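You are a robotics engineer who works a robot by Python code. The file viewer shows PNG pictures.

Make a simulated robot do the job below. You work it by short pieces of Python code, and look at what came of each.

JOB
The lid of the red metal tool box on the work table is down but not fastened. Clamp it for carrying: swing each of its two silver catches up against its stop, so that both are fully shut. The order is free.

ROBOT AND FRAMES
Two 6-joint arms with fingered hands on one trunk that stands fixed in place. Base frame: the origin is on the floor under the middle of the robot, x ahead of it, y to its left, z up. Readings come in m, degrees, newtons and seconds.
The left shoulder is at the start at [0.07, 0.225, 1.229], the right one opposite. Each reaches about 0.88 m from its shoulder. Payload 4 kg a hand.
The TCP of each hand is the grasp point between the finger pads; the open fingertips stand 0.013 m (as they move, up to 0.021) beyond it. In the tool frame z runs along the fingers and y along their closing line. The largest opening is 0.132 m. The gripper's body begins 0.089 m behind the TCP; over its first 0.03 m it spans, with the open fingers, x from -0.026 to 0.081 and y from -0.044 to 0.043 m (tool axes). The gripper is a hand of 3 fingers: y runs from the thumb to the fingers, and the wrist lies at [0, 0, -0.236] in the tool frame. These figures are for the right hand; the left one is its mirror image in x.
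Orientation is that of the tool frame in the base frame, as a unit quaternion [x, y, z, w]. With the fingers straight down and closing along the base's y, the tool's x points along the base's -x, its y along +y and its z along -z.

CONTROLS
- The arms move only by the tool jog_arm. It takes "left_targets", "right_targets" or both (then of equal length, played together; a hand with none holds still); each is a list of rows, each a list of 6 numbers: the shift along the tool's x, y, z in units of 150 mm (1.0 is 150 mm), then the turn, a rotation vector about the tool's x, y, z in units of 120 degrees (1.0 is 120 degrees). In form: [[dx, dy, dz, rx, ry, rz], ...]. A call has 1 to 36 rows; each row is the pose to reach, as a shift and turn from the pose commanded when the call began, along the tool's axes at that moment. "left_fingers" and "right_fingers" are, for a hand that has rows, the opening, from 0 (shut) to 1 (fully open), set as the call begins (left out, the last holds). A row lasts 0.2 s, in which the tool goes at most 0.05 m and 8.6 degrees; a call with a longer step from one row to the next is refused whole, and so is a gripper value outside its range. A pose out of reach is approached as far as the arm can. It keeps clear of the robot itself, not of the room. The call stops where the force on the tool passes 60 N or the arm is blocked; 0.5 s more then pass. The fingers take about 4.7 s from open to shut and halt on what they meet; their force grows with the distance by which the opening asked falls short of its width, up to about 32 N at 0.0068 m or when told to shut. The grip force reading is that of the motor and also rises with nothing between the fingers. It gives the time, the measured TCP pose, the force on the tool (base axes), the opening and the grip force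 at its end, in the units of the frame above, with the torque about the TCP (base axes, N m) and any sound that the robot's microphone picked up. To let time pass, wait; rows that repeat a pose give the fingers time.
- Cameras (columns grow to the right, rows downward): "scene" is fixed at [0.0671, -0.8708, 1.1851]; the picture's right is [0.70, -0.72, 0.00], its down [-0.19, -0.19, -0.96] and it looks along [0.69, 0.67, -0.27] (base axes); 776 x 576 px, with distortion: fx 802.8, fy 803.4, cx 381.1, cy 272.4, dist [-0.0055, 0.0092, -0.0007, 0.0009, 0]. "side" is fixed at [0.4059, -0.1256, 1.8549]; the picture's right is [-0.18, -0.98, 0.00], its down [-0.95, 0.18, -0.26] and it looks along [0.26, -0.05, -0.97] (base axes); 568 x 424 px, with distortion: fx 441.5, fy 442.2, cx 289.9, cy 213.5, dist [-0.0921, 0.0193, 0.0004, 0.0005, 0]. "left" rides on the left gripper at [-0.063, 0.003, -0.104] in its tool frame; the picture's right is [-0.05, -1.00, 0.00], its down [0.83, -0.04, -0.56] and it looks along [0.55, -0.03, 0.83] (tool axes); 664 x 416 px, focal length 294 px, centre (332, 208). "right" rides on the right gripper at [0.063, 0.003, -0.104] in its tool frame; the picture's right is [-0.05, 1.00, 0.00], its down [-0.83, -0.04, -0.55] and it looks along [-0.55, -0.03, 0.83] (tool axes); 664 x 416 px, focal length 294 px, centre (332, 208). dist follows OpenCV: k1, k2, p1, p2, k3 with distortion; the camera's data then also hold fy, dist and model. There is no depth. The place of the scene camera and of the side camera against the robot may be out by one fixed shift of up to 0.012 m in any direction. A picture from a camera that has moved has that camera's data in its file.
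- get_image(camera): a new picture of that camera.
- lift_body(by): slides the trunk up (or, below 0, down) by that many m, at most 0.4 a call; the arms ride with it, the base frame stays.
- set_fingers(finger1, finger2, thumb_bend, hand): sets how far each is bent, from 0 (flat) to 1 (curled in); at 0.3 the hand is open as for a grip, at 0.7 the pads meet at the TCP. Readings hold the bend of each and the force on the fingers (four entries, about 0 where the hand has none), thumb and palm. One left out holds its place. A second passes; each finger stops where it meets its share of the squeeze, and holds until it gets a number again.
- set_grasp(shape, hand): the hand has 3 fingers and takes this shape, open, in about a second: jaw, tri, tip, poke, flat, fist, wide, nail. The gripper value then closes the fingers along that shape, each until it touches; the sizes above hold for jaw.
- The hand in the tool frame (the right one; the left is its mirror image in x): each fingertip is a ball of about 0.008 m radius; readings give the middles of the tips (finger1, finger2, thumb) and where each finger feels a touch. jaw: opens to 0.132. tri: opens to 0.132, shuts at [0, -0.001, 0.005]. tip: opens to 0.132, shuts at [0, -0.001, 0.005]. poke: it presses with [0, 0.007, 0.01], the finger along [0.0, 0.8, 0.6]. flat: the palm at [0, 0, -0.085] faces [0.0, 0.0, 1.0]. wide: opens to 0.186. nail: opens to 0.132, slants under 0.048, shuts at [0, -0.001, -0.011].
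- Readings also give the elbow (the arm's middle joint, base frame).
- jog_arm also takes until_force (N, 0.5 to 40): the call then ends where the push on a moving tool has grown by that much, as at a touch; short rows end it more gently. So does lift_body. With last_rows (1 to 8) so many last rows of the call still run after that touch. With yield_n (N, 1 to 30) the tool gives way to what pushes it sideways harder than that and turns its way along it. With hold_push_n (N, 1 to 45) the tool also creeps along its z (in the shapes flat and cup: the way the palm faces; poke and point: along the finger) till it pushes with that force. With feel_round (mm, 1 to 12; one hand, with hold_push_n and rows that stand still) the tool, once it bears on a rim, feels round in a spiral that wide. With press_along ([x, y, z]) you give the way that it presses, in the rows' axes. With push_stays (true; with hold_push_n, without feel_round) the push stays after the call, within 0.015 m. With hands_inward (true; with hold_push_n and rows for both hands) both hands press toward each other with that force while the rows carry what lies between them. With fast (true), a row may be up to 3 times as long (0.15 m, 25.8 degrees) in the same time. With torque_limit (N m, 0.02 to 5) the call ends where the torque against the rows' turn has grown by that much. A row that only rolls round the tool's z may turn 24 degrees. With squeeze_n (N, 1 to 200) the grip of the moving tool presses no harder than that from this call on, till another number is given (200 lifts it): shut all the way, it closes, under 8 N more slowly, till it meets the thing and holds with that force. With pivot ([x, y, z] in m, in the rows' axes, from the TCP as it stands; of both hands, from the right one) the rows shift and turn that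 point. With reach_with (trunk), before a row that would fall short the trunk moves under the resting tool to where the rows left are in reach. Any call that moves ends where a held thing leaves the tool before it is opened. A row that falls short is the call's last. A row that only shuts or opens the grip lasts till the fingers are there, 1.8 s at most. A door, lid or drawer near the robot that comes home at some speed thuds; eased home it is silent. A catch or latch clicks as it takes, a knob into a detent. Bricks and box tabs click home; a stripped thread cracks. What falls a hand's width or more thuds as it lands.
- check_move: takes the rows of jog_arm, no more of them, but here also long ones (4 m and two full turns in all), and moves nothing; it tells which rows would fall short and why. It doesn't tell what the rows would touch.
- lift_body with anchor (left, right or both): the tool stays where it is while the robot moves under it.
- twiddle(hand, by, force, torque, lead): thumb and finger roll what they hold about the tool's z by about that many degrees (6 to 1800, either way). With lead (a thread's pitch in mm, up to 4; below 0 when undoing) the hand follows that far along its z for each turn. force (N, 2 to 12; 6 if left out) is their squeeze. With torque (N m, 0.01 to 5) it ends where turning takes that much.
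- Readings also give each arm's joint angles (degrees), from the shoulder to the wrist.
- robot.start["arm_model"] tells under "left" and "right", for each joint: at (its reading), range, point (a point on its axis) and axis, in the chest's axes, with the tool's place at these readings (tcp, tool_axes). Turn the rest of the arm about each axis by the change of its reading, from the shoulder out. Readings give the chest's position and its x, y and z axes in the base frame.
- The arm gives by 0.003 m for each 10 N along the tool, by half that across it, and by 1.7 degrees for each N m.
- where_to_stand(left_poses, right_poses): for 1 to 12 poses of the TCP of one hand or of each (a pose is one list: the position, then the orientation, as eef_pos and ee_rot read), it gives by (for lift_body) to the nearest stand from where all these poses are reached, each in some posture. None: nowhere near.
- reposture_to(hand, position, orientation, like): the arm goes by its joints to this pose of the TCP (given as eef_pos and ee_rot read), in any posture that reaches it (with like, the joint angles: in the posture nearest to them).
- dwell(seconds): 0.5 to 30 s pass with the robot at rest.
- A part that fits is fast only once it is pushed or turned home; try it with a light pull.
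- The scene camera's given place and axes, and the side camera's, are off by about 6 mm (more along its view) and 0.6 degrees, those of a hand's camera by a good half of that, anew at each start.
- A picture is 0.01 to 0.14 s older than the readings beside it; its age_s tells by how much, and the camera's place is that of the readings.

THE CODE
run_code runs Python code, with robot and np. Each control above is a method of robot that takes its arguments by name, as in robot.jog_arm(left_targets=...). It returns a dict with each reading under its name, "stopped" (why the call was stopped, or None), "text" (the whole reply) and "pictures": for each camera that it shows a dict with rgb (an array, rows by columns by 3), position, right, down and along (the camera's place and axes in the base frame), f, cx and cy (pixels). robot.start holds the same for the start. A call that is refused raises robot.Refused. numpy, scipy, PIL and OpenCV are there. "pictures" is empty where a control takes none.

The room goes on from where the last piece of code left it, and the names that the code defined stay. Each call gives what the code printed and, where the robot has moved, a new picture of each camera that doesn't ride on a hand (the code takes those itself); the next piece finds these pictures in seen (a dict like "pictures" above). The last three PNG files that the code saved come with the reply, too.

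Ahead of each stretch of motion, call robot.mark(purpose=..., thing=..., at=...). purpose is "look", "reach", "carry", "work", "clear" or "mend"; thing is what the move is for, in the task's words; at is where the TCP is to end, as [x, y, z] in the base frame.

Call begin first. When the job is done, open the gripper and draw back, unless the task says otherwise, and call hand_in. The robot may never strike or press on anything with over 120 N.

Request:
begin()

```text
The code runs in /workdir/runs/start0.
time_s: 0.0
left_eef_pos: [0.6593, 0.2254, 1.0537]
left_ee_rot: [0.001, 1.0, 0.0, -0.002]
left_force: [0.6, 0.2, -0.5]
left_wrist_torque: [0.03, -0.01, -0.01]
left_opening: 0.132
left_finger_force: 0.0
left_shape: jaw
left_bend: [0.3, 0.3, 0.3]
left_finger forces: [0.0, 0.0, 0.0, 0.0, 0.1, 0.1]
left_fingertips: [[-0.0117, 0.074, 0.0053], [0.0116, 0.0742, 0.0042], [-0.0005, -0.0753, 0.004]]
left_joint angles: [130.3, 0.0, 0.0, 66.2, 0.0, -63.1, 90.0]
left_elbow: [0.3348, 0.2265, 1.4145]
right_eef_pos: [0.409, -0.4591, 0.9612]
right_ee_rot: [-0.001, 0.999, -0.004, -0.044]
right_force: [-0.3, -0.3, -0.4]
right_wrist_torque: [-0.01, -0.03, 0.02]
right_opening: 0.1319
right_finger_force: 0.0
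right_shape: jaw
right_bend: [0.3, 0.3, 0.3]
right_finger forces: [0.0, 0.0, 0.0, 0.0, 0.0, 0.0]
right_fingertips: [[0.0125, 0.0743, 0.0055], [-0.0124, 0.0737, 0.0047], [-0.0007, -0.0753, 0.0042]]
right_joint angles: [172.0, 84.5, 0.0, 111.5, 93.2, 84.5, 111.5]
right_elbow: [0.1045, -0.547, 1.2562]
trunk travel left (down, up): [-0.762, 0.078]
chest position: [0.024, -0.0005, 1.2298]
chest axes: [[0.9998, -0.0002, -0.0192], [0.0002, 1.0, -0.0001], [0.0192, 0.0001, 0.9998]]
at 0 s; pictures: scene, side
```

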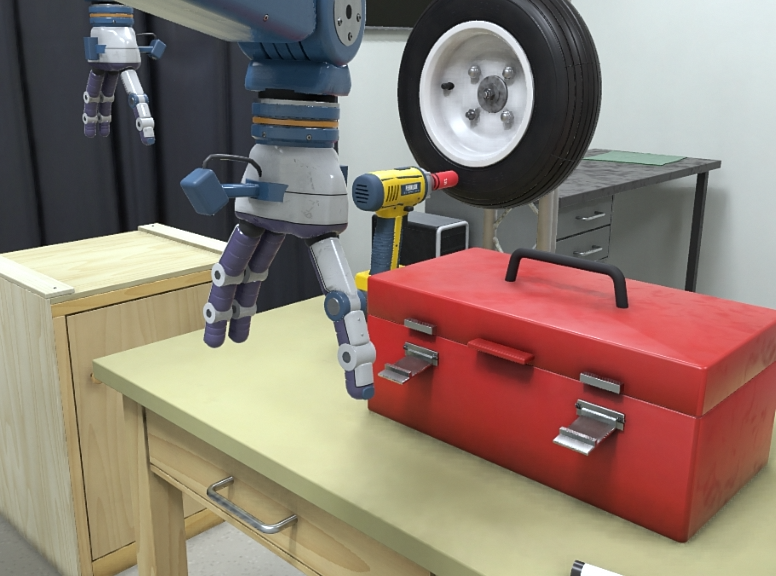

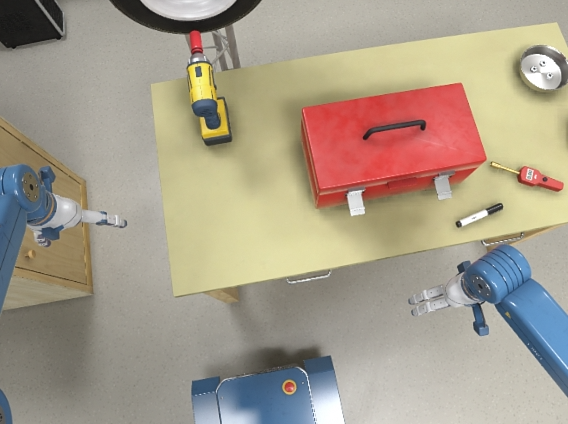

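```python
from PIL import Image
import cv2
print(robot.start.keys())
print(robot.start['arm_model'])
P={}
for c in ['scene','side','right','left']:
    r=robot.get_image(camera=c)
    P[c]=r['pictures'][c]
    print(c,{k:v for k,v in P[c].items() if k!='rgb'})
def crop(p,box,s,name):
    im=Image.fromarray(p['rgb']).crop(box)
    im=im.resize((im.width*s,im.height*s),Image.BICUBIC); im.save(name)
crop(P['scene'],(360,290,660,480),4,'a.png')
crop(P['side'],(300,140,500,240),6,'b.png')
crop(P['right'],(0,0,664,416),2,'c.png')
```

```text
dict_keys(['stopped', 'text', 'time_s', 'left_eef_pos', 'left_ee_rot', 'left_force', 'left_wrist_torque', 'left_opening', 'left_finger_force', 'left_shape', 'left_bend', 'left_finger forces', 'left_fingertips', 'left_joint angles', 'left_elbow', 'right_eef_pos', 'right_ee_rot', 'right_force', 'right_wrist_torque', 'right_opening', 'right_finger_force', 'right_shape', 'right_bend', 'right_finger forces', 'right_fingertips', 'right_joint angles', 'right_elbow', 'trunk travel left (down, up)', 'chest position', 'chest axes', 'pictures', 'arm_model'])
{'left': {'at': [130.25, 0.02, 0.0, 66.22, -0.02, -63.06, 90.0], 'range': [[-66.0, 170.0], [-23.0, 147.0], [0.0, 0.0], [2.0, 144.0], [-164.0, 164.0], [-115.0, 115.0], [-172.0, 172.0]], 'point': [[0.0464, 0.1549, 0.0014], [0.0464, 0.2249, 0.0014], [0.1191, 0.2249, 0.0653], [0.3084, 0.225, 0.192], [0.4132, 0.225, 0.1765], [0.609, 0.2251, 0.0857], [0.611, 0.2251, 0.0307]], 'axis': [[0.0, -1.0, -0.0001], [-0.6607, -0.0001, 0.7507], [0.0, 0.0, 0.0], [-0.0003, 1.0, -0.0001], [-0.9073, -0.0002, 0.4205], [0.0002, -1.0, -0.0001], [-0.0362, -0.0001, 0.9993]], 'slides': [False, False, False, False, False, False, False], 'tcp': [0.6176, 0.2251, -0.1505], 'tool_axes': [[-0.9993, -0.0001, -0.0362], [-0.0001,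 1.0, 0.0001], [0.0362, 0.0001, -0.9993]]}, 'right': {'at': [172.04, 84.46, 0.0, 111.54, 93.25, 84.47, 111.49], 'range': [[-66.0, 170.0], [-23.0, 147.0], [0.0, 0.0], [2.0, 144.0], [-164.0, 164.0], [-115.0, 115.0], [-172.0, 172.0]], 'point': [[0.0464, -0.1551, 0.0013], [0.0464, -0.2251, 0.0013], [0.0475, -0.3214, 0.0106], [0.0799, -0.5462, 0.0286], [0.1846, -0.5368, 0.0151], [0.383, -0.4579, -0.0165], [0.3802, -0.4584, -0.0714]], 'axis': [[0.0, -1.0, -0.0001], [0.9928, 0.0, -0.1195], [0.0, 0.0, 0.0], [0.119, 0.0964, 0.9882], [0.9192, 0.3655, -0.1463], [-0.368, 0.9298, 0.0109], [-0.0509, -0.0085, -0.9987]], 'slides': [False, False, False, False, False, False, False], 'tcp': [0.371, -0.4599, -0.2525], 'tool_axes': [[-0.9987, -0.0017, 0.0509], [-0.0022, 1.0, -0.0084], [-0.0509, -0.0085, -0.9987]]}}
scene {'position': array([ 0.0671, -0.8708,  1.1851]), 'right': array([ 0.6957, -0.7183,  0.    ]), 'down': array([-0.1912, -0.1852, -0.9639]), 'along': array([ 0.6924,  0.6706, -0.2662]), 'f': 802.8, 'cx': 381.1, 'cy': 272.4, 'fy': 803.4, 'dist': array([-0.0055,  0.0092, -0.0007,  0.0009,  0.    ]), 'model': 'radial', 'age_s': 0.102}
side {'position': array([ 0.4059, -0.1256,  1.8549]), 'right': array([-0.1832, -0.9831,  0.    ]), 'down': array([-0.9492,  0.1769, -0.2604]), 'along': array([ 0.2559, -0.0477, -0.9655]), 'f': 441.5, 'cx': 289.9, 'cy': 213.5, 'fy': 442.2, 'dist': array([-0.0921,  0.0193,  0.0004,  0.0005,  0.    ]), 'model': 'radial', 'age_s': 0.112}
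right {'position': array([ 0.3555, -0.4554,  1.071 ]), 'right': array([ 0.0484,  0.9988, -0.0109]), 'down': array([ 0.8759, -0.0372,  0.481 ]), 'along': array([ 0.4801, -0.0329, -0.8767]), 'f': 294.1, 'cx': 332.0, 'cy': 208.0, 'age_s': 0.123}
left {'position': array([0.7231, 0.2272, 1.1569]), 'right': array([ 0.0504, -0.9988, -0.0017]), 'down': array([-0.8302, -0.0429,  0.5557]), 'along': array([-0.5551, -0.0266, -0.8314]), 'f': 294.1, 'cx': 332.0, 'cy': 208.0, 'age_s': 0.098}
at 0 s; pictures: a.png, b.png, c.png
```

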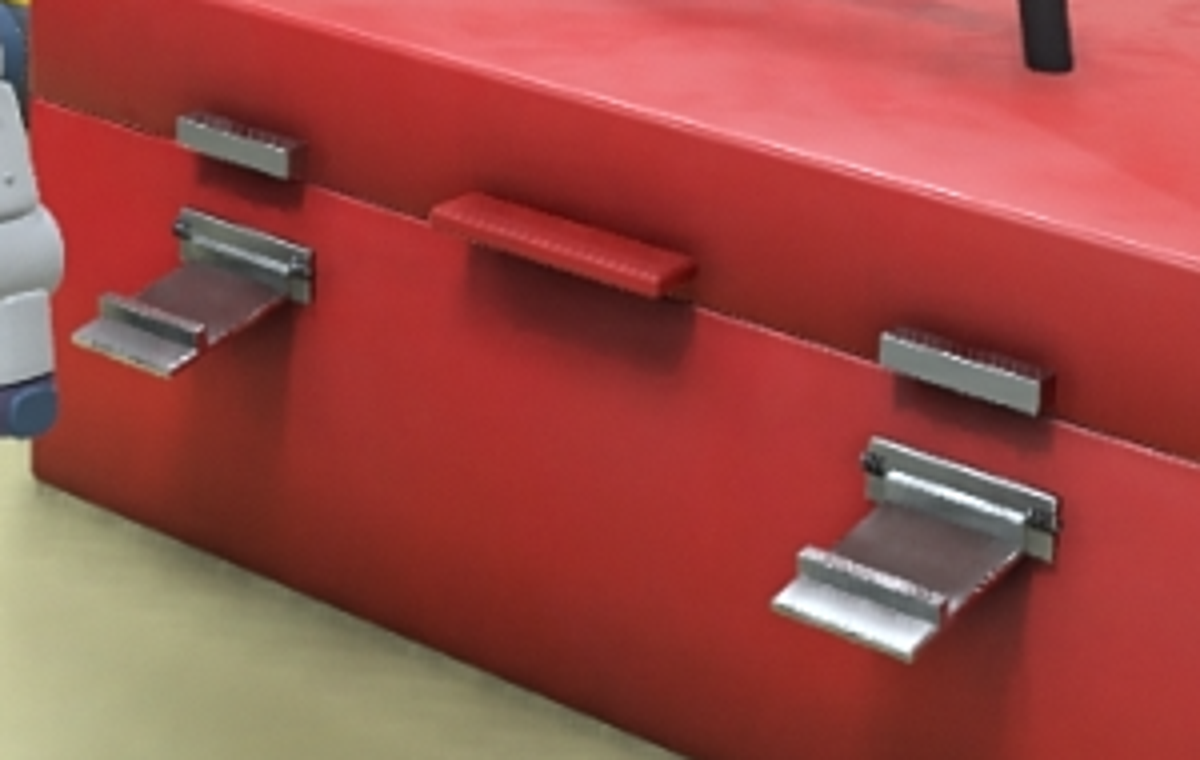

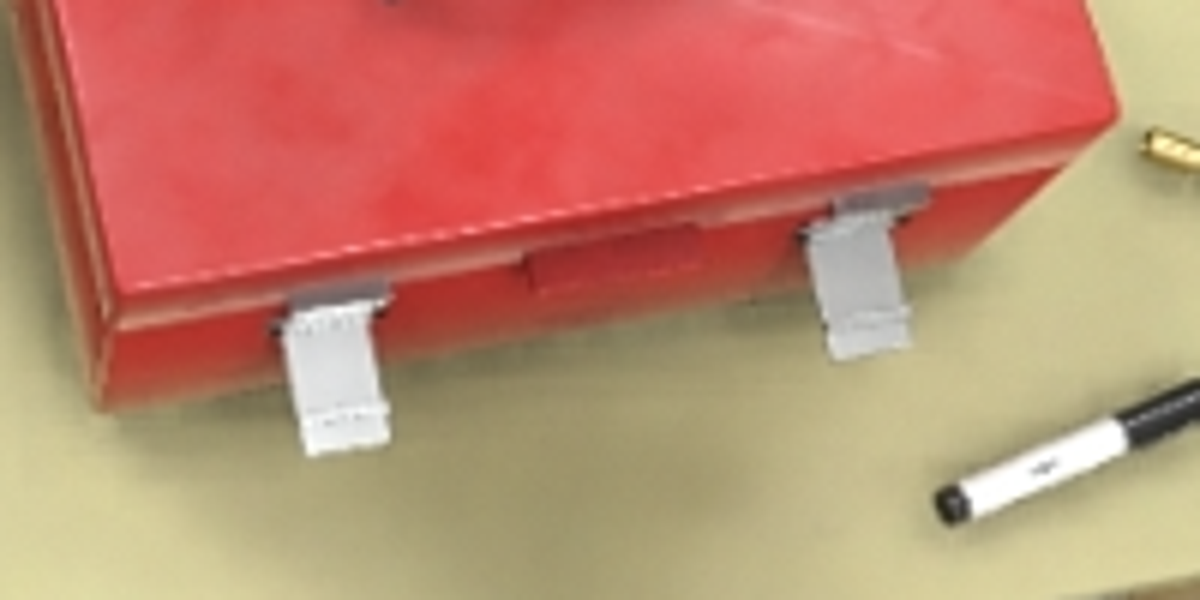

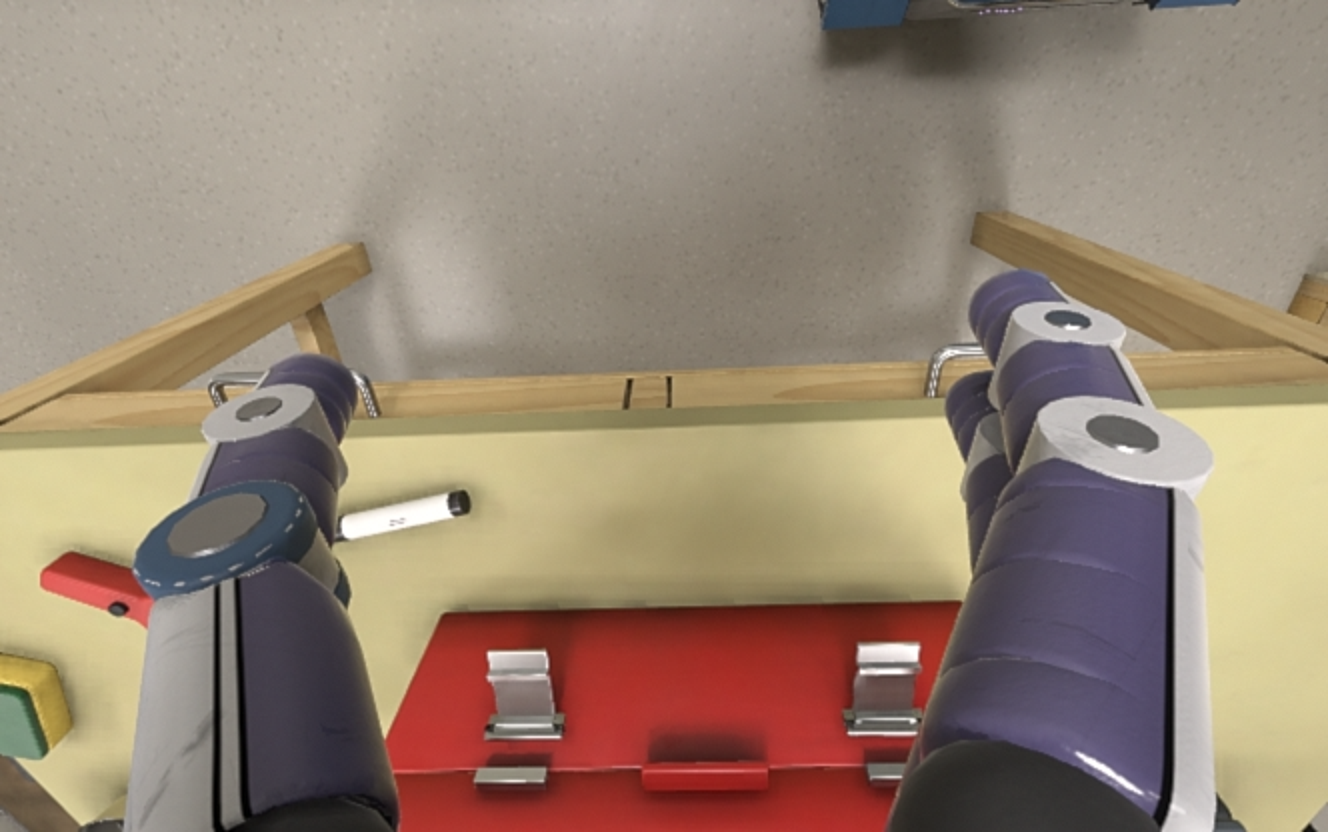

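```python
def grab(c,n=4):
    ps=[robot.get_image(camera=c)['pictures'][c] for _ in range(n)]
    p=dict(ps[0]); p['rgb']=np.mean([q['rgb'] for q in ps],0).astype(np.uint8); return p
def two(p,b1,b2,s,name):
    ims=[Image.fromarray(p['rgb']).crop(b) for b in (b1,b2)]
    ims=[im.resize((im.width*s,im.height*s),Image.BICUBIC) for im in ims]
    o=Image.new('RGB',(ims[0].width+ims[1].width,max(ims[0].height,ims[1].height)))
    o.paste(ims[0],(0,0)); o.paste(ims[1],(ims[0].width,0)); o.save(name)
two(P['scene'],(370,305,450,395),(548,368,628,458),10,'a.png')
two(P['side'],(335,175,375,225),(425,160,465,210),16,'b.png')
two(P['right'],(230,315,290,405),(415,315,475,405),10,'c.png')
```

```text
at 0 s; pictures: a.png, b.png, c.png
```

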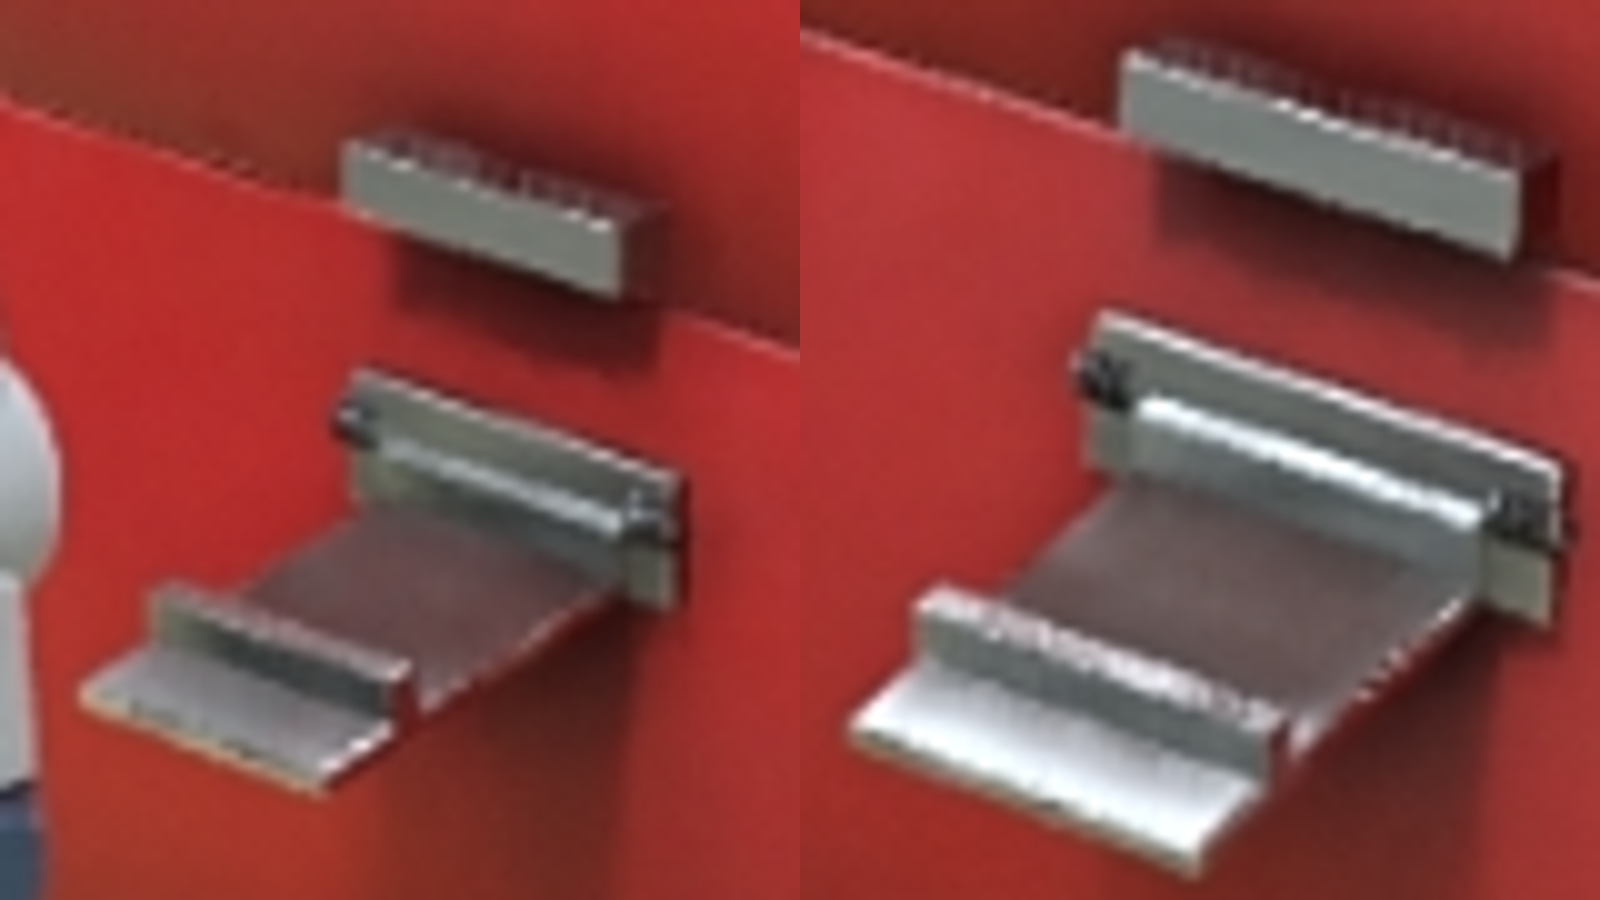

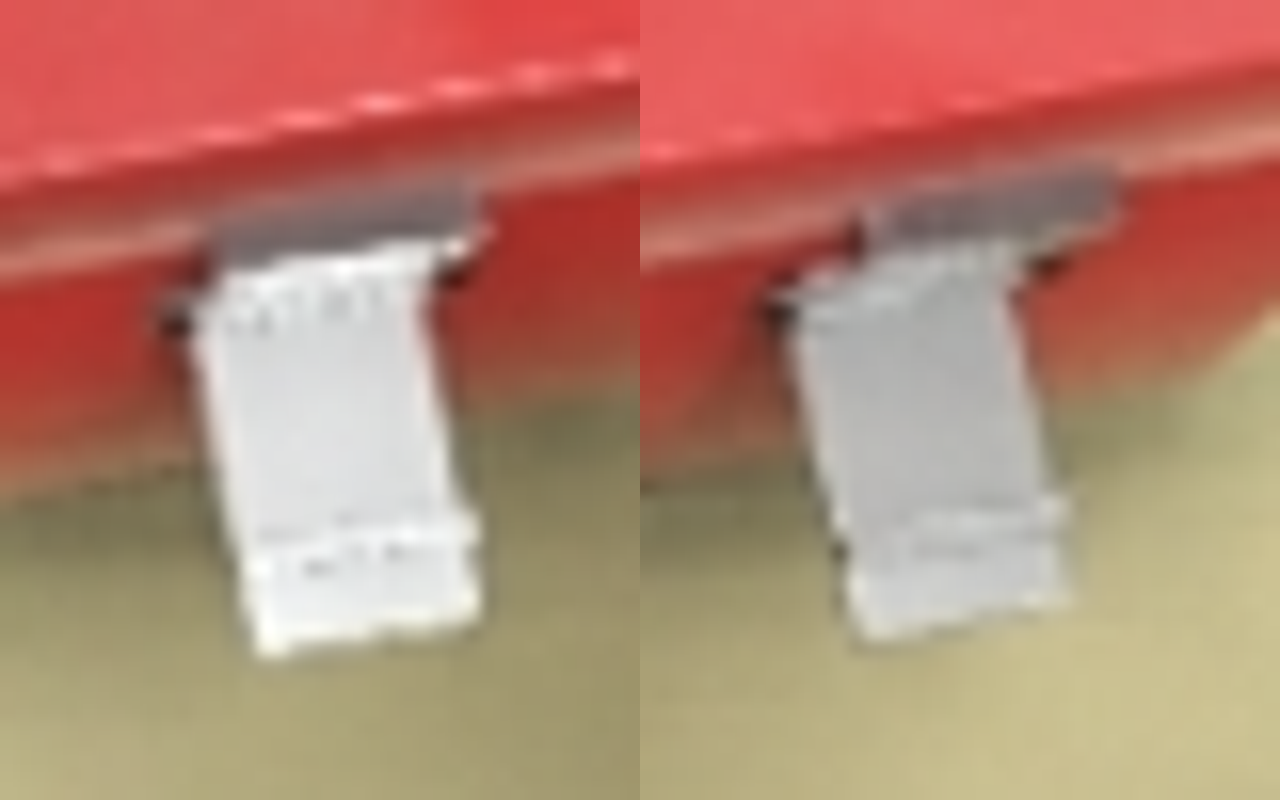

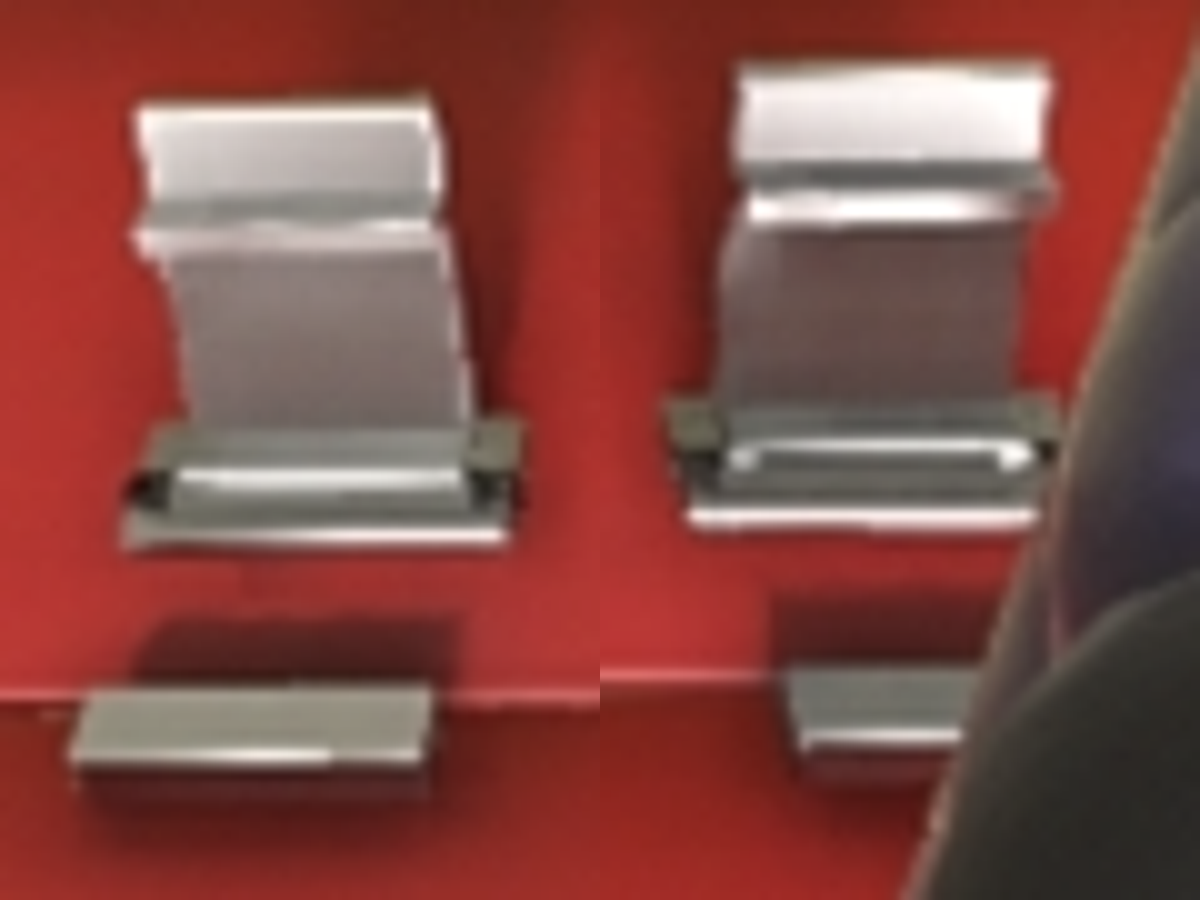

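```python
def ray(p,uv):
    K=np.array([[p['f'],0,p['cx']],[0,p.get('fy',p['f']),p['cy']],[0,0,1]])
    d=np.array(p.get('dist',np.zeros(5)),float)
    x=cv2.undistortPoints(np.array([[uv]],float),K,d)[0,0]
    v=p['right']*x[0]+p['down']*x[1]+p['along']; return np.array(p['position']),v/np.linalg.norm(v)
def proj(p,X):
    X=np.atleast_2d(X)-p['position']
    C=np.stack([X@p['right'],X@p['down'],X@p['along']],1)
    K=np.array([[p['f'],0,p['cx']],[0,p.get('fy',p['f']),p['cy']],[0,0,1]])
    d=np.array(p.get('dist',np.zeros(5)),float)
    return cv2.projectPoints(C,np.zeros(3),np.zeros(3),K,d)[0][:,0]
def tri(obs):
    A=np.zeros((3,3));b=np.zeros(3);rs=[]
    for p,uv in obs:
        o,v=ray(p,np.array(uv)-0.5);M=np.eye(3)-np.outer(v,v);A+=M;b+=M@o;rs.append((M,o))
    X=np.linalg.solve(A,b); return X,[np.linalg.norm(M@(X-o)) for M,o in rs]
pts={
'Atip+':[(378.2,374.2),(335+260/16,175+658/16),(460,321.3)],
'Atip-':[(402.2,383),(335+482/16,175+620/16),(428.8,321.6)],
'Btip+':[(553,440.5),(425+225/16,160+642/16),(273.2,324.8)],
'Btip-':[(587.5,453.5),(425+435/16,160+602/16),(243.8,325.5)],
'Apin+':[(404.5,347),(335+170/16,175+322/16),(460.5,360)],
'Apin-':[(437,358),(335+460/16,175+275/16),(424,362)],
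'Bpin+':[(576.5,405.5),(425+130/16,160+312/16),(281,364)],
'Bpin-':[(623.5,421.5),(425+415/16,160+265/16),(243.5,364)],
'Bkeep+':[(580.5,373.5),(425+230/16,160+255/16),(272.3,390.8)],
'Bkeep-':[(620,385.5),(425+485/16,160+215/16),(237.2,391)],
'Akeep-':[(432,327.5),(335+485/16,175+230/16),(435,389.5)],
'Bhook-':[(548+48,368+72),(425+430/16,160+505/16),(243.5,339)],
'Ahook-':[(410.5,372),(335+480/16,175+520/16),(429.5,336)],
'boxbot-':[(686,543),(300+960/6,140+255/6),(221,307)],
}
np.set_printoptions(precision=4,suppress=True)
X3={}
for k,v in pts.items():
    o=list(zip([P['scene'],P['side'],P['right']],v))
    X,e=tri(o); X3[k]=X
    print(k,X,np.round(e,4),'| sc+side',tri(o[:2])[0],'sc+r',tri([o[0],o[2]])[0],'side+r',tri(o[1:])[0])
for k,v in {'lidtop front-':[(706,369),(486.5,159.5)],'lidtop front+':[(368.5,277),(319.7,189)],'lidtop back+':[(476,247),(302,107.5)],'table corner':[(93,361),(174,295)],'boxbot+':[(368.5,408.5),(316.5,208.5)],'pen end':[(578,568),(458,224)]}.items():
    print(k,tri(list(zip([P['scene'],P['side']],v))))
```

```text
Atip+ [ 0.6382 -0.3187  0.8455] [0.0089 0.0044 0.0112] | sc+side [ 0.639  -0.3138  0.8529] sc+r [ 0.6032 -0.3434  0.869 ] side+r [ 0.6466 -0.3203  0.8279]
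Atip- [ 0.6377 -0.3533  0.8457] [0.0089 0.005  0.0118] | sc+side [ 0.6392 -0.3478  0.8526] sc+r [ 0.6059 -0.3734  0.867 ] side+r [ 0.647  -0.3557  0.8263]
Btip+ [ 0.6355 -0.5342  0.8478] [0.0063 0.0057 0.0099] | sc+side [ 0.6392 -0.5305  0.8524] sc+r [ 0.6211 -0.5366  0.8556] side+r [ 0.6463 -0.5431  0.8269]
Btip- [ 0.6357 -0.568   0.8477] [0.0061 0.0058 0.01  ] | sc+side [ 0.6397 -0.5643  0.8519] sc+r [ 0.6223 -0.5696  0.8547] side+r [ 0.6465 -0.5784  0.8265]
Apin+ [ 0.6868 -0.314   0.8609] [0.0106 0.0048 0.0129] | sc+side [ 0.6867 -0.3085  0.8696] sc+r [ 0.6429 -0.3422  0.8855] side+r [ 0.6971 -0.3164  0.8426]
Apin- [ 0.6869 -0.3583  0.8612] [0.0086 0.0043 0.0111] | sc+side [ 0.6876 -0.3533  0.8681] sc+r [ 0.6557 -0.3758  0.8786] side+r [ 0.6958 -0.361   0.8449]
Bpin+ [ 0.6848 -0.5283  0.8627] [0.0071 0.0056 0.0104] | sc+side [ 0.6878 -0.5239  0.868 ] sc+r [ 0.6671 -0.5314  0.871 ] side+r [ 0.6959 -0.5366  0.8444]
Bpin- [ 0.6851 -0.5741  0.8617] [0.0067 0.0051 0.0101] | sc+side [ 0.6883 -0.5702  0.8667] sc+r [ 0.671  -0.5757  0.8682] side+r [ 0.6953 -0.5833  0.8438]
Bkeep+ [ 0.6813 -0.5319  0.8959] [0.0076 0.0054 0.0107] | sc+side [ 0.6842 -0.5274  0.9019] sc+r [ 0.6644 -0.5348  0.9029] side+r [ 0.6918 -0.5401  0.879 ]
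Bkeep- [ 0.6807 -0.5707  0.8961] [0.0073 0.0052 0.0105] | sc+side [ 0.6837 -0.5666  0.9019] sc+r [ 0.6664 -0.5721  0.9017] side+r [ 0.6908 -0.5798  0.8792]
Akeep- [ 0.6828 -0.3553  0.8955] [0.0095 0.0043 0.0117] | sc+side [ 0.6831 -0.3499  0.9032] sc+r [ 0.6486 -0.3744  0.9121] side+r [ 0.6919 -0.3583  0.8799]
Bhook- [ 0.6488 -0.5684  0.8555] [0.0064 0.0059 0.0102] | sc+side [ 0.6527 -0.5644  0.8599] sc+r [ 0.6345 -0.5701  0.8626] side+r [ 0.6596 -0.5785  0.8353]
Ahook- [ 0.6504 -0.3539  0.8546] [0.0089 0.0048 0.0114] | sc+side [ 0.6515 -0.3486  0.8617] sc+r [ 0.6182 -0.3733  0.8746] side+r [ 0.6597 -0.3565  0.8366]
boxbot- [ 0.6923 -0.6369  0.7653] [0.0054 0.0051 0.0094] | sc+side [ 0.6962 -0.634   0.7686] sc+r [ 0.6804 -0.6372  0.7724] side+r [ 0.7032 -0.6486  0.7429]
lidtop front- (array([ 0.6947, -0.6344,  0.9332]), [np.float64(9.681551621362576e-05), np.float64(9.681551621345485e-05)])
lidtop front+ (array([ 0.6931, -0.2442,  0.9358]), [np.float64(0.00043420035729748255), np.float64(0.0004342003572975295)])
lidtop back+ (array([ 0.8949, -0.2436,  0.9362]), [np.float64(0.0008199506318453631), np.float64(0.0008199506318453603)])
table corner (array([0.5401, 0.1402, 0.7705]), [np.float64(0.004405486580429795), np.float64(0.004405486580429624)])
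boxbot+ (array([ 0.6929, -0.2457,  0.773 ]), [np.float64(0.002187104949932712), np.float64(0.0021871049499325333)])
pen end (array([ 0.5866, -0.5919,  0.7789]), [np.float64(0.0009063358382735168), np.float64(0.0009063358382734469)])
at 0 s; pictures: none, as the robot has not moved
```

```python
from scipy.spatial.transform import Rotation as Rot
from PIL import ImageDraw
S=robot.start
def tips(r,h):
    return np.array(r[h+'_eef_pos'])+Rot.from_quat(r[h+'_ee_rot']).apply(np.array(r[h+'_fingertips']))
TR,TL=tips(S,'right'),tips(S,'left')
print(TR,TL)
def ov(p,box,s,X,rad=0.008):
    im=Image.fromarray(p['rgb']).crop(box); im=im.resize((im.width*s,im.height*s),Image.BICUBIC)
    d=ImageDraw.Draw(im)
    for x in np.atleast_2d(X):
        u=(proj(p,x)[0]+0.5-box[:2])*s; r=rad*p['f']/((x-p['position'])@p['along'])*s
        d.ellipse([u[0]-r,u[1]-r,u[0]+r,u[1]+r],outline=(0,255,0))
    return im
def cat(ims,name):
    o=Image.new('RGB',(sum(i.width for i in ims),max(i.height for i in ims)));x=0
    for i in ims:o.paste(i,(x,0));x+=i.width
    o.save(name)
cat([ov(P['scene'],(190,280,390,420),5,TR),ov(P['scene'],(70,70,170,160),7,TL)],'a.png')
cat([ov(P['side'],(395,275,465,335),10,TR),ov(P['side'],(20,190,140,260),8,TL)],'b.png')
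cat([ov(P['right'],(0,0,664,416),2,TR)],'c.png')
for c in ['scene','side','right']: print(c,proj(P[c],TR)+.5,proj(P[c],TL)+.5)
```

```text
[[ 0.3959 -0.3849  0.9562]
 [ 0.4208 -0.3854  0.9548]
 [ 0.4095 -0.5344  0.9576]] [[0.6711 0.2994 1.0484]
 [0.6478 0.2996 1.0495]
 [0.6596 0.1501 1.0497]]
scene [[224.5711 361.3826]
 [251.3074 354.7736]
 [376.4027 413.4308]] [[109.7045 143.0422]
 [ 95.3685 143.4545]
 [153.9243 150.8558]]
side [[418.0846 312.4617]
 [415.1603 300.1917]
 [486.2035 291.2067]] [[ 48.2718 231.4552]
 [ 48.3269 243.0617]
 [123.6516 223.2862]]
right [[516.5608 152.4005]
 [499.5263 205.5618]
 [159.9664 198.5584]] [[1876.4863  685.0776]
 [2015.2067  685.0602]
 [1591.4812  683.1024]]
at 0 s; pictures: a.png, b.png, c.png
```

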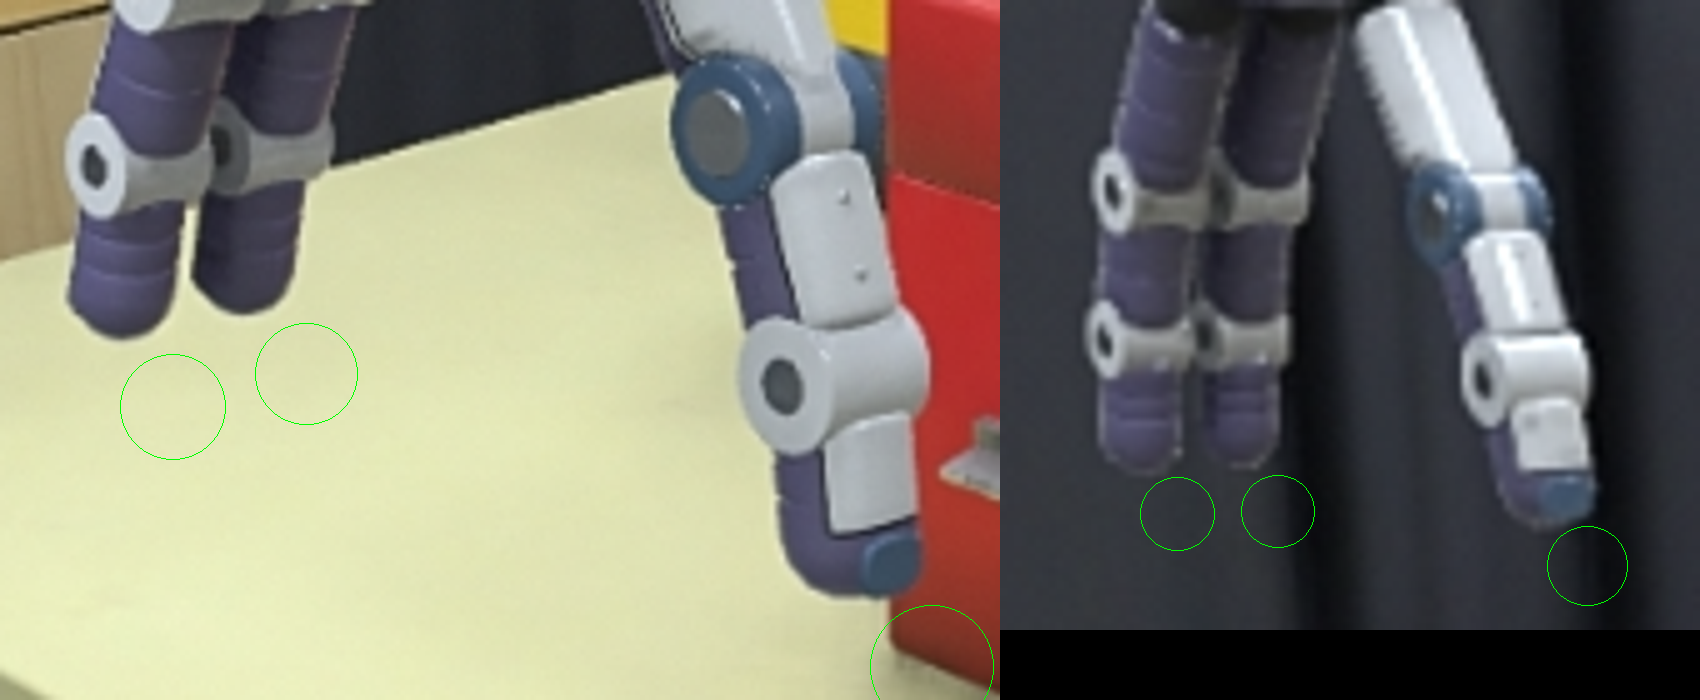

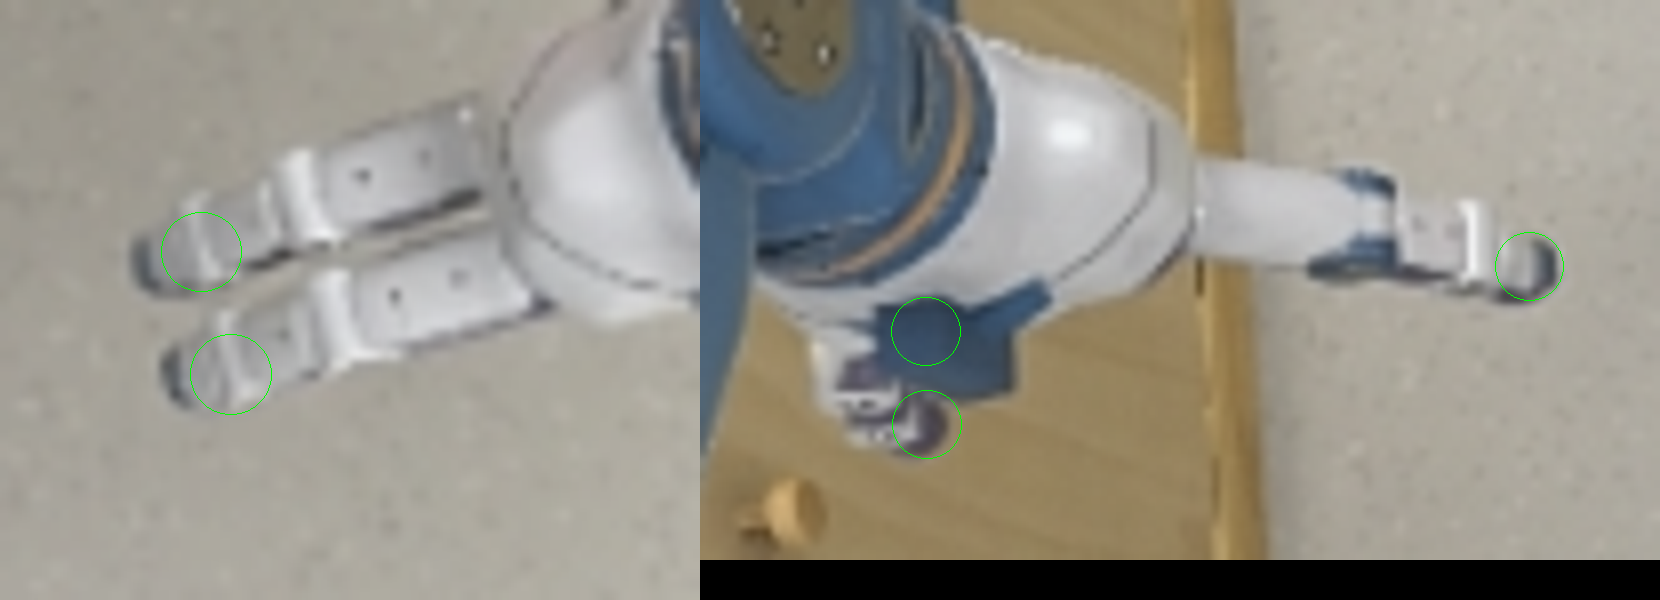

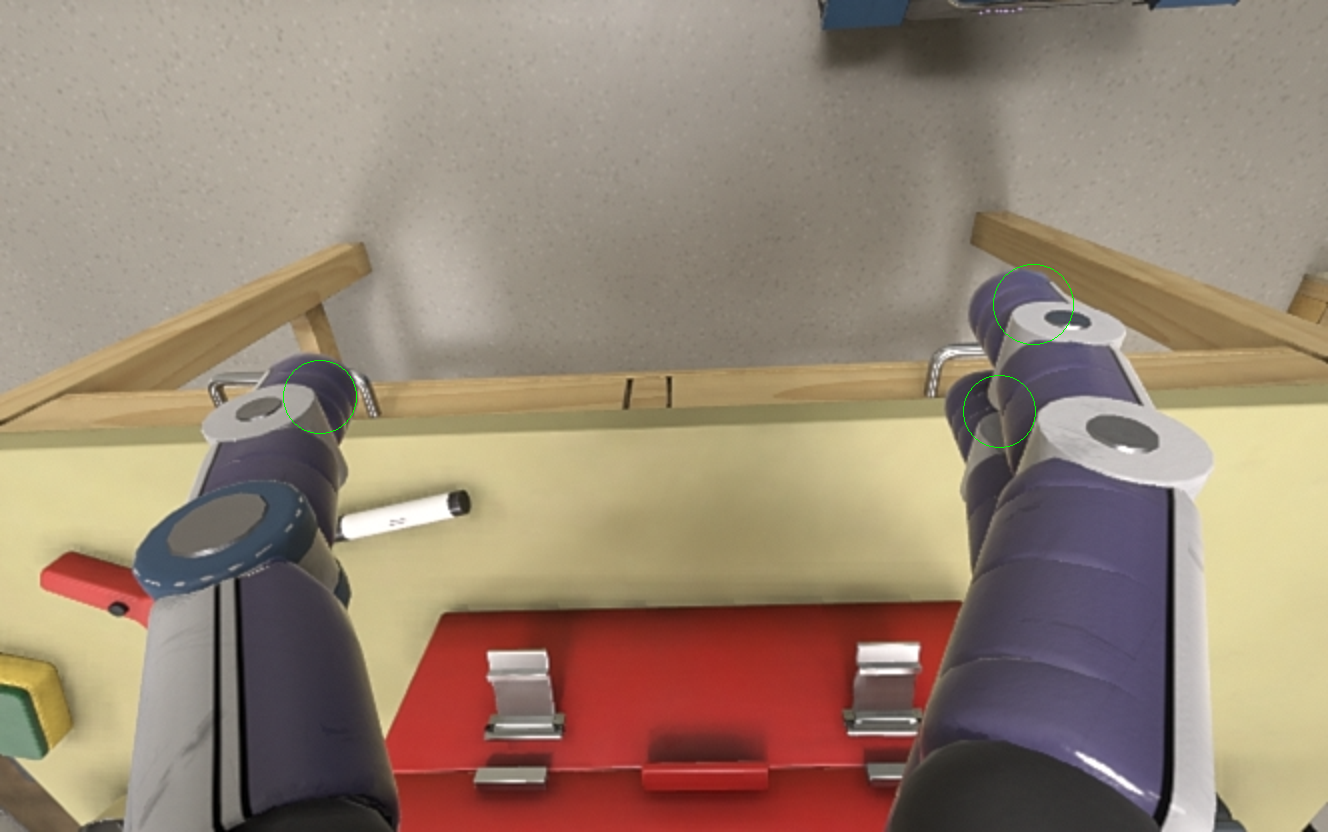

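```python
from scipy.optimize import least_squares
known=[('scene',TR[0],(214.2,337.2),1.5),('scene',TR[1],(238.8,332.8),1.5),('scene',TR[2],(359.6,387),2),
('scene',TL[0],(104.6,131.4),1),('scene',TL[1],(89.7,131.9),1),('scene',TL[2],(148,139.3),1),
('side',TR[0],(415.2,312.4),1),('side',TR[1],(412,300.8),1),('side',TL[2],(122.8,223.5),1),('side',TL[1],(46.9,243.1),1),
('right',TR[0],(506,156),4),('right',TR[1],(491.5,204),4),('right',TR[2],(157.5,197),4)]
cams=['scene','side','right']
allp={k:list(zip(cams,v)) for k,v in pts.items()}
for k,v in {'lidtop front-':[(706,369),(486.5,159.5)],'lidtop front+':[(368.5,277),(319.7,189)],'lidtop back+':[(476,247),(302,107.5)],'table corner':[(93,361),(174,295)],'boxbot+':[(368.5,408.5),(316.5,208.5)]}.items(): allp[k]=list(zip(cams,v))
allp['pen']=list(zip(cams,[(577,569),(458,224),(231,251)]))
keys=list(allp)
def adj(p,d):
    q=dict(p);R=Rot.from_rotvec(d[3:]);q['position']=p['position']+d[:3]
    for a in ['right','down','along']:q[a]=R.apply(p[a])
    return q
def res(x):
    C={c:adj(P[c],x[6*i:6*i+6]) for i,c in enumerate(cams)}
    r=[]
    for i,(sp,sr) in enumerate([(.009,.6),(.009,.6),(.003,.35)]):
        r+=list(x[6*i:6*i+3]/sp)+list(x[6*i+3:6*i+6]/np.radians(sr))
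    for c,X,uv,s in known: r+=list((proj(C[c],X)[0]+.5-uv)/s)
    for j,k in enumerate(keys):
        X=x[18+3*j:21+3*j]
        for c,uv in allp[k]: r+=list((proj(C[c],X)[0]+.5-uv)/(1.5 if k in('table corner','pen','boxbot+','boxbot-') else 0.7))
    return np.array(r)
x0=np.concatenate([np.zeros(18)]+[tri([(P[c],uv) for c,uv in allp[k]])[0] for k in keys])
s=least_squares(res,x0,x_scale=0.01)
D={c:s.x[6*i:6*i+6] for i,c in enumerate(cams)}
print(s.cost,{c:(D[c][:3],np.degrees(D[c][3:])) for c in cams})
cov=np.linalg.inv(s.jac.T@s.jac);sd=np.sqrt(np.diag(cov))
for j,k in enumerate(keys): X3[k]=s.x[18+3*j:21+3*j]; print(k,X3[k],sd[18+3*j:21+3*j])
```

```text
14.012487651134961 {'scene': (array([-0.0024, -0.0156, -0.012 ]), array([-0.1769,  0.0491, -0.0545])), 'side': (array([ 0.0025, -0.0068,  0.0038]), array([0.1612, 0.2392, 0.0826])), 'right': (array([-0.0007,  0.0024,  0.002 ]), array([-0.2303, -0.1797,  0.0271]))}
Atip+ [ 0.6441 -0.3214  0.8333] [0.0017 0.0013 0.0017]
Atip- [ 0.6438 -0.3571  0.8334] [0.0017 0.0013 0.0018]
Btip+ [ 0.6437 -0.542   0.8335] [0.0017 0.0014 0.002 ]
Btip- [ 0.6434 -0.5771  0.8338] [0.0017 0.0015 0.002 ]
Apin+ [ 0.6914 -0.318   0.8503] [0.0018 0.0014 0.0018]
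Apin- [ 0.6942 -0.3621  0.8494] [0.0018 0.0013 0.0019]
Bpin+ [ 0.6928 -0.5358  0.85  ] [0.0019 0.0014 0.0021]
Bpin- [ 0.6938 -0.5831  0.8489] [0.002  0.0016 0.0021]
Bkeep+ [ 0.6892 -0.5394  0.8844] [0.0019 0.0014 0.0019]
Bkeep- [ 0.6888 -0.5792  0.8845] [0.0019 0.0015 0.002 ]
Akeep- [ 0.6888 -0.3593  0.8852] [0.0018 0.0013 0.0017]
Bhook- [ 0.6564 -0.5774  0.8422] [0.0018 0.0015 0.002 ]
Ahook- [ 0.6566 -0.3575  0.8426] [0.0017 0.0013 0.0018]
boxbot- [ 0.7016 -0.6482  0.7496] [0.0032 0.0022 0.0032]
lidtop front- [ 0.7    -0.6483  0.9167] [0.0024 0.0018 0.0021]
lidtop front+ [ 0.6996 -0.2516  0.9175] [0.0017 0.0015 0.0016]
lidtop back+ [ 0.9053 -0.2503  0.9172] [0.0025 0.0016 0.0025]
table corner [0.5431 0.1423 0.7475] [0.0029 0.0043 0.0033]
boxbot+ [ 0.6986 -0.2525  0.7517] [0.0035 0.0033 0.0034]
pen [ 0.5886 -0.6049  0.7594] [0.0024 0.0019 0.0028]
at 0 s; pictures: none, as the robot has not moved
```

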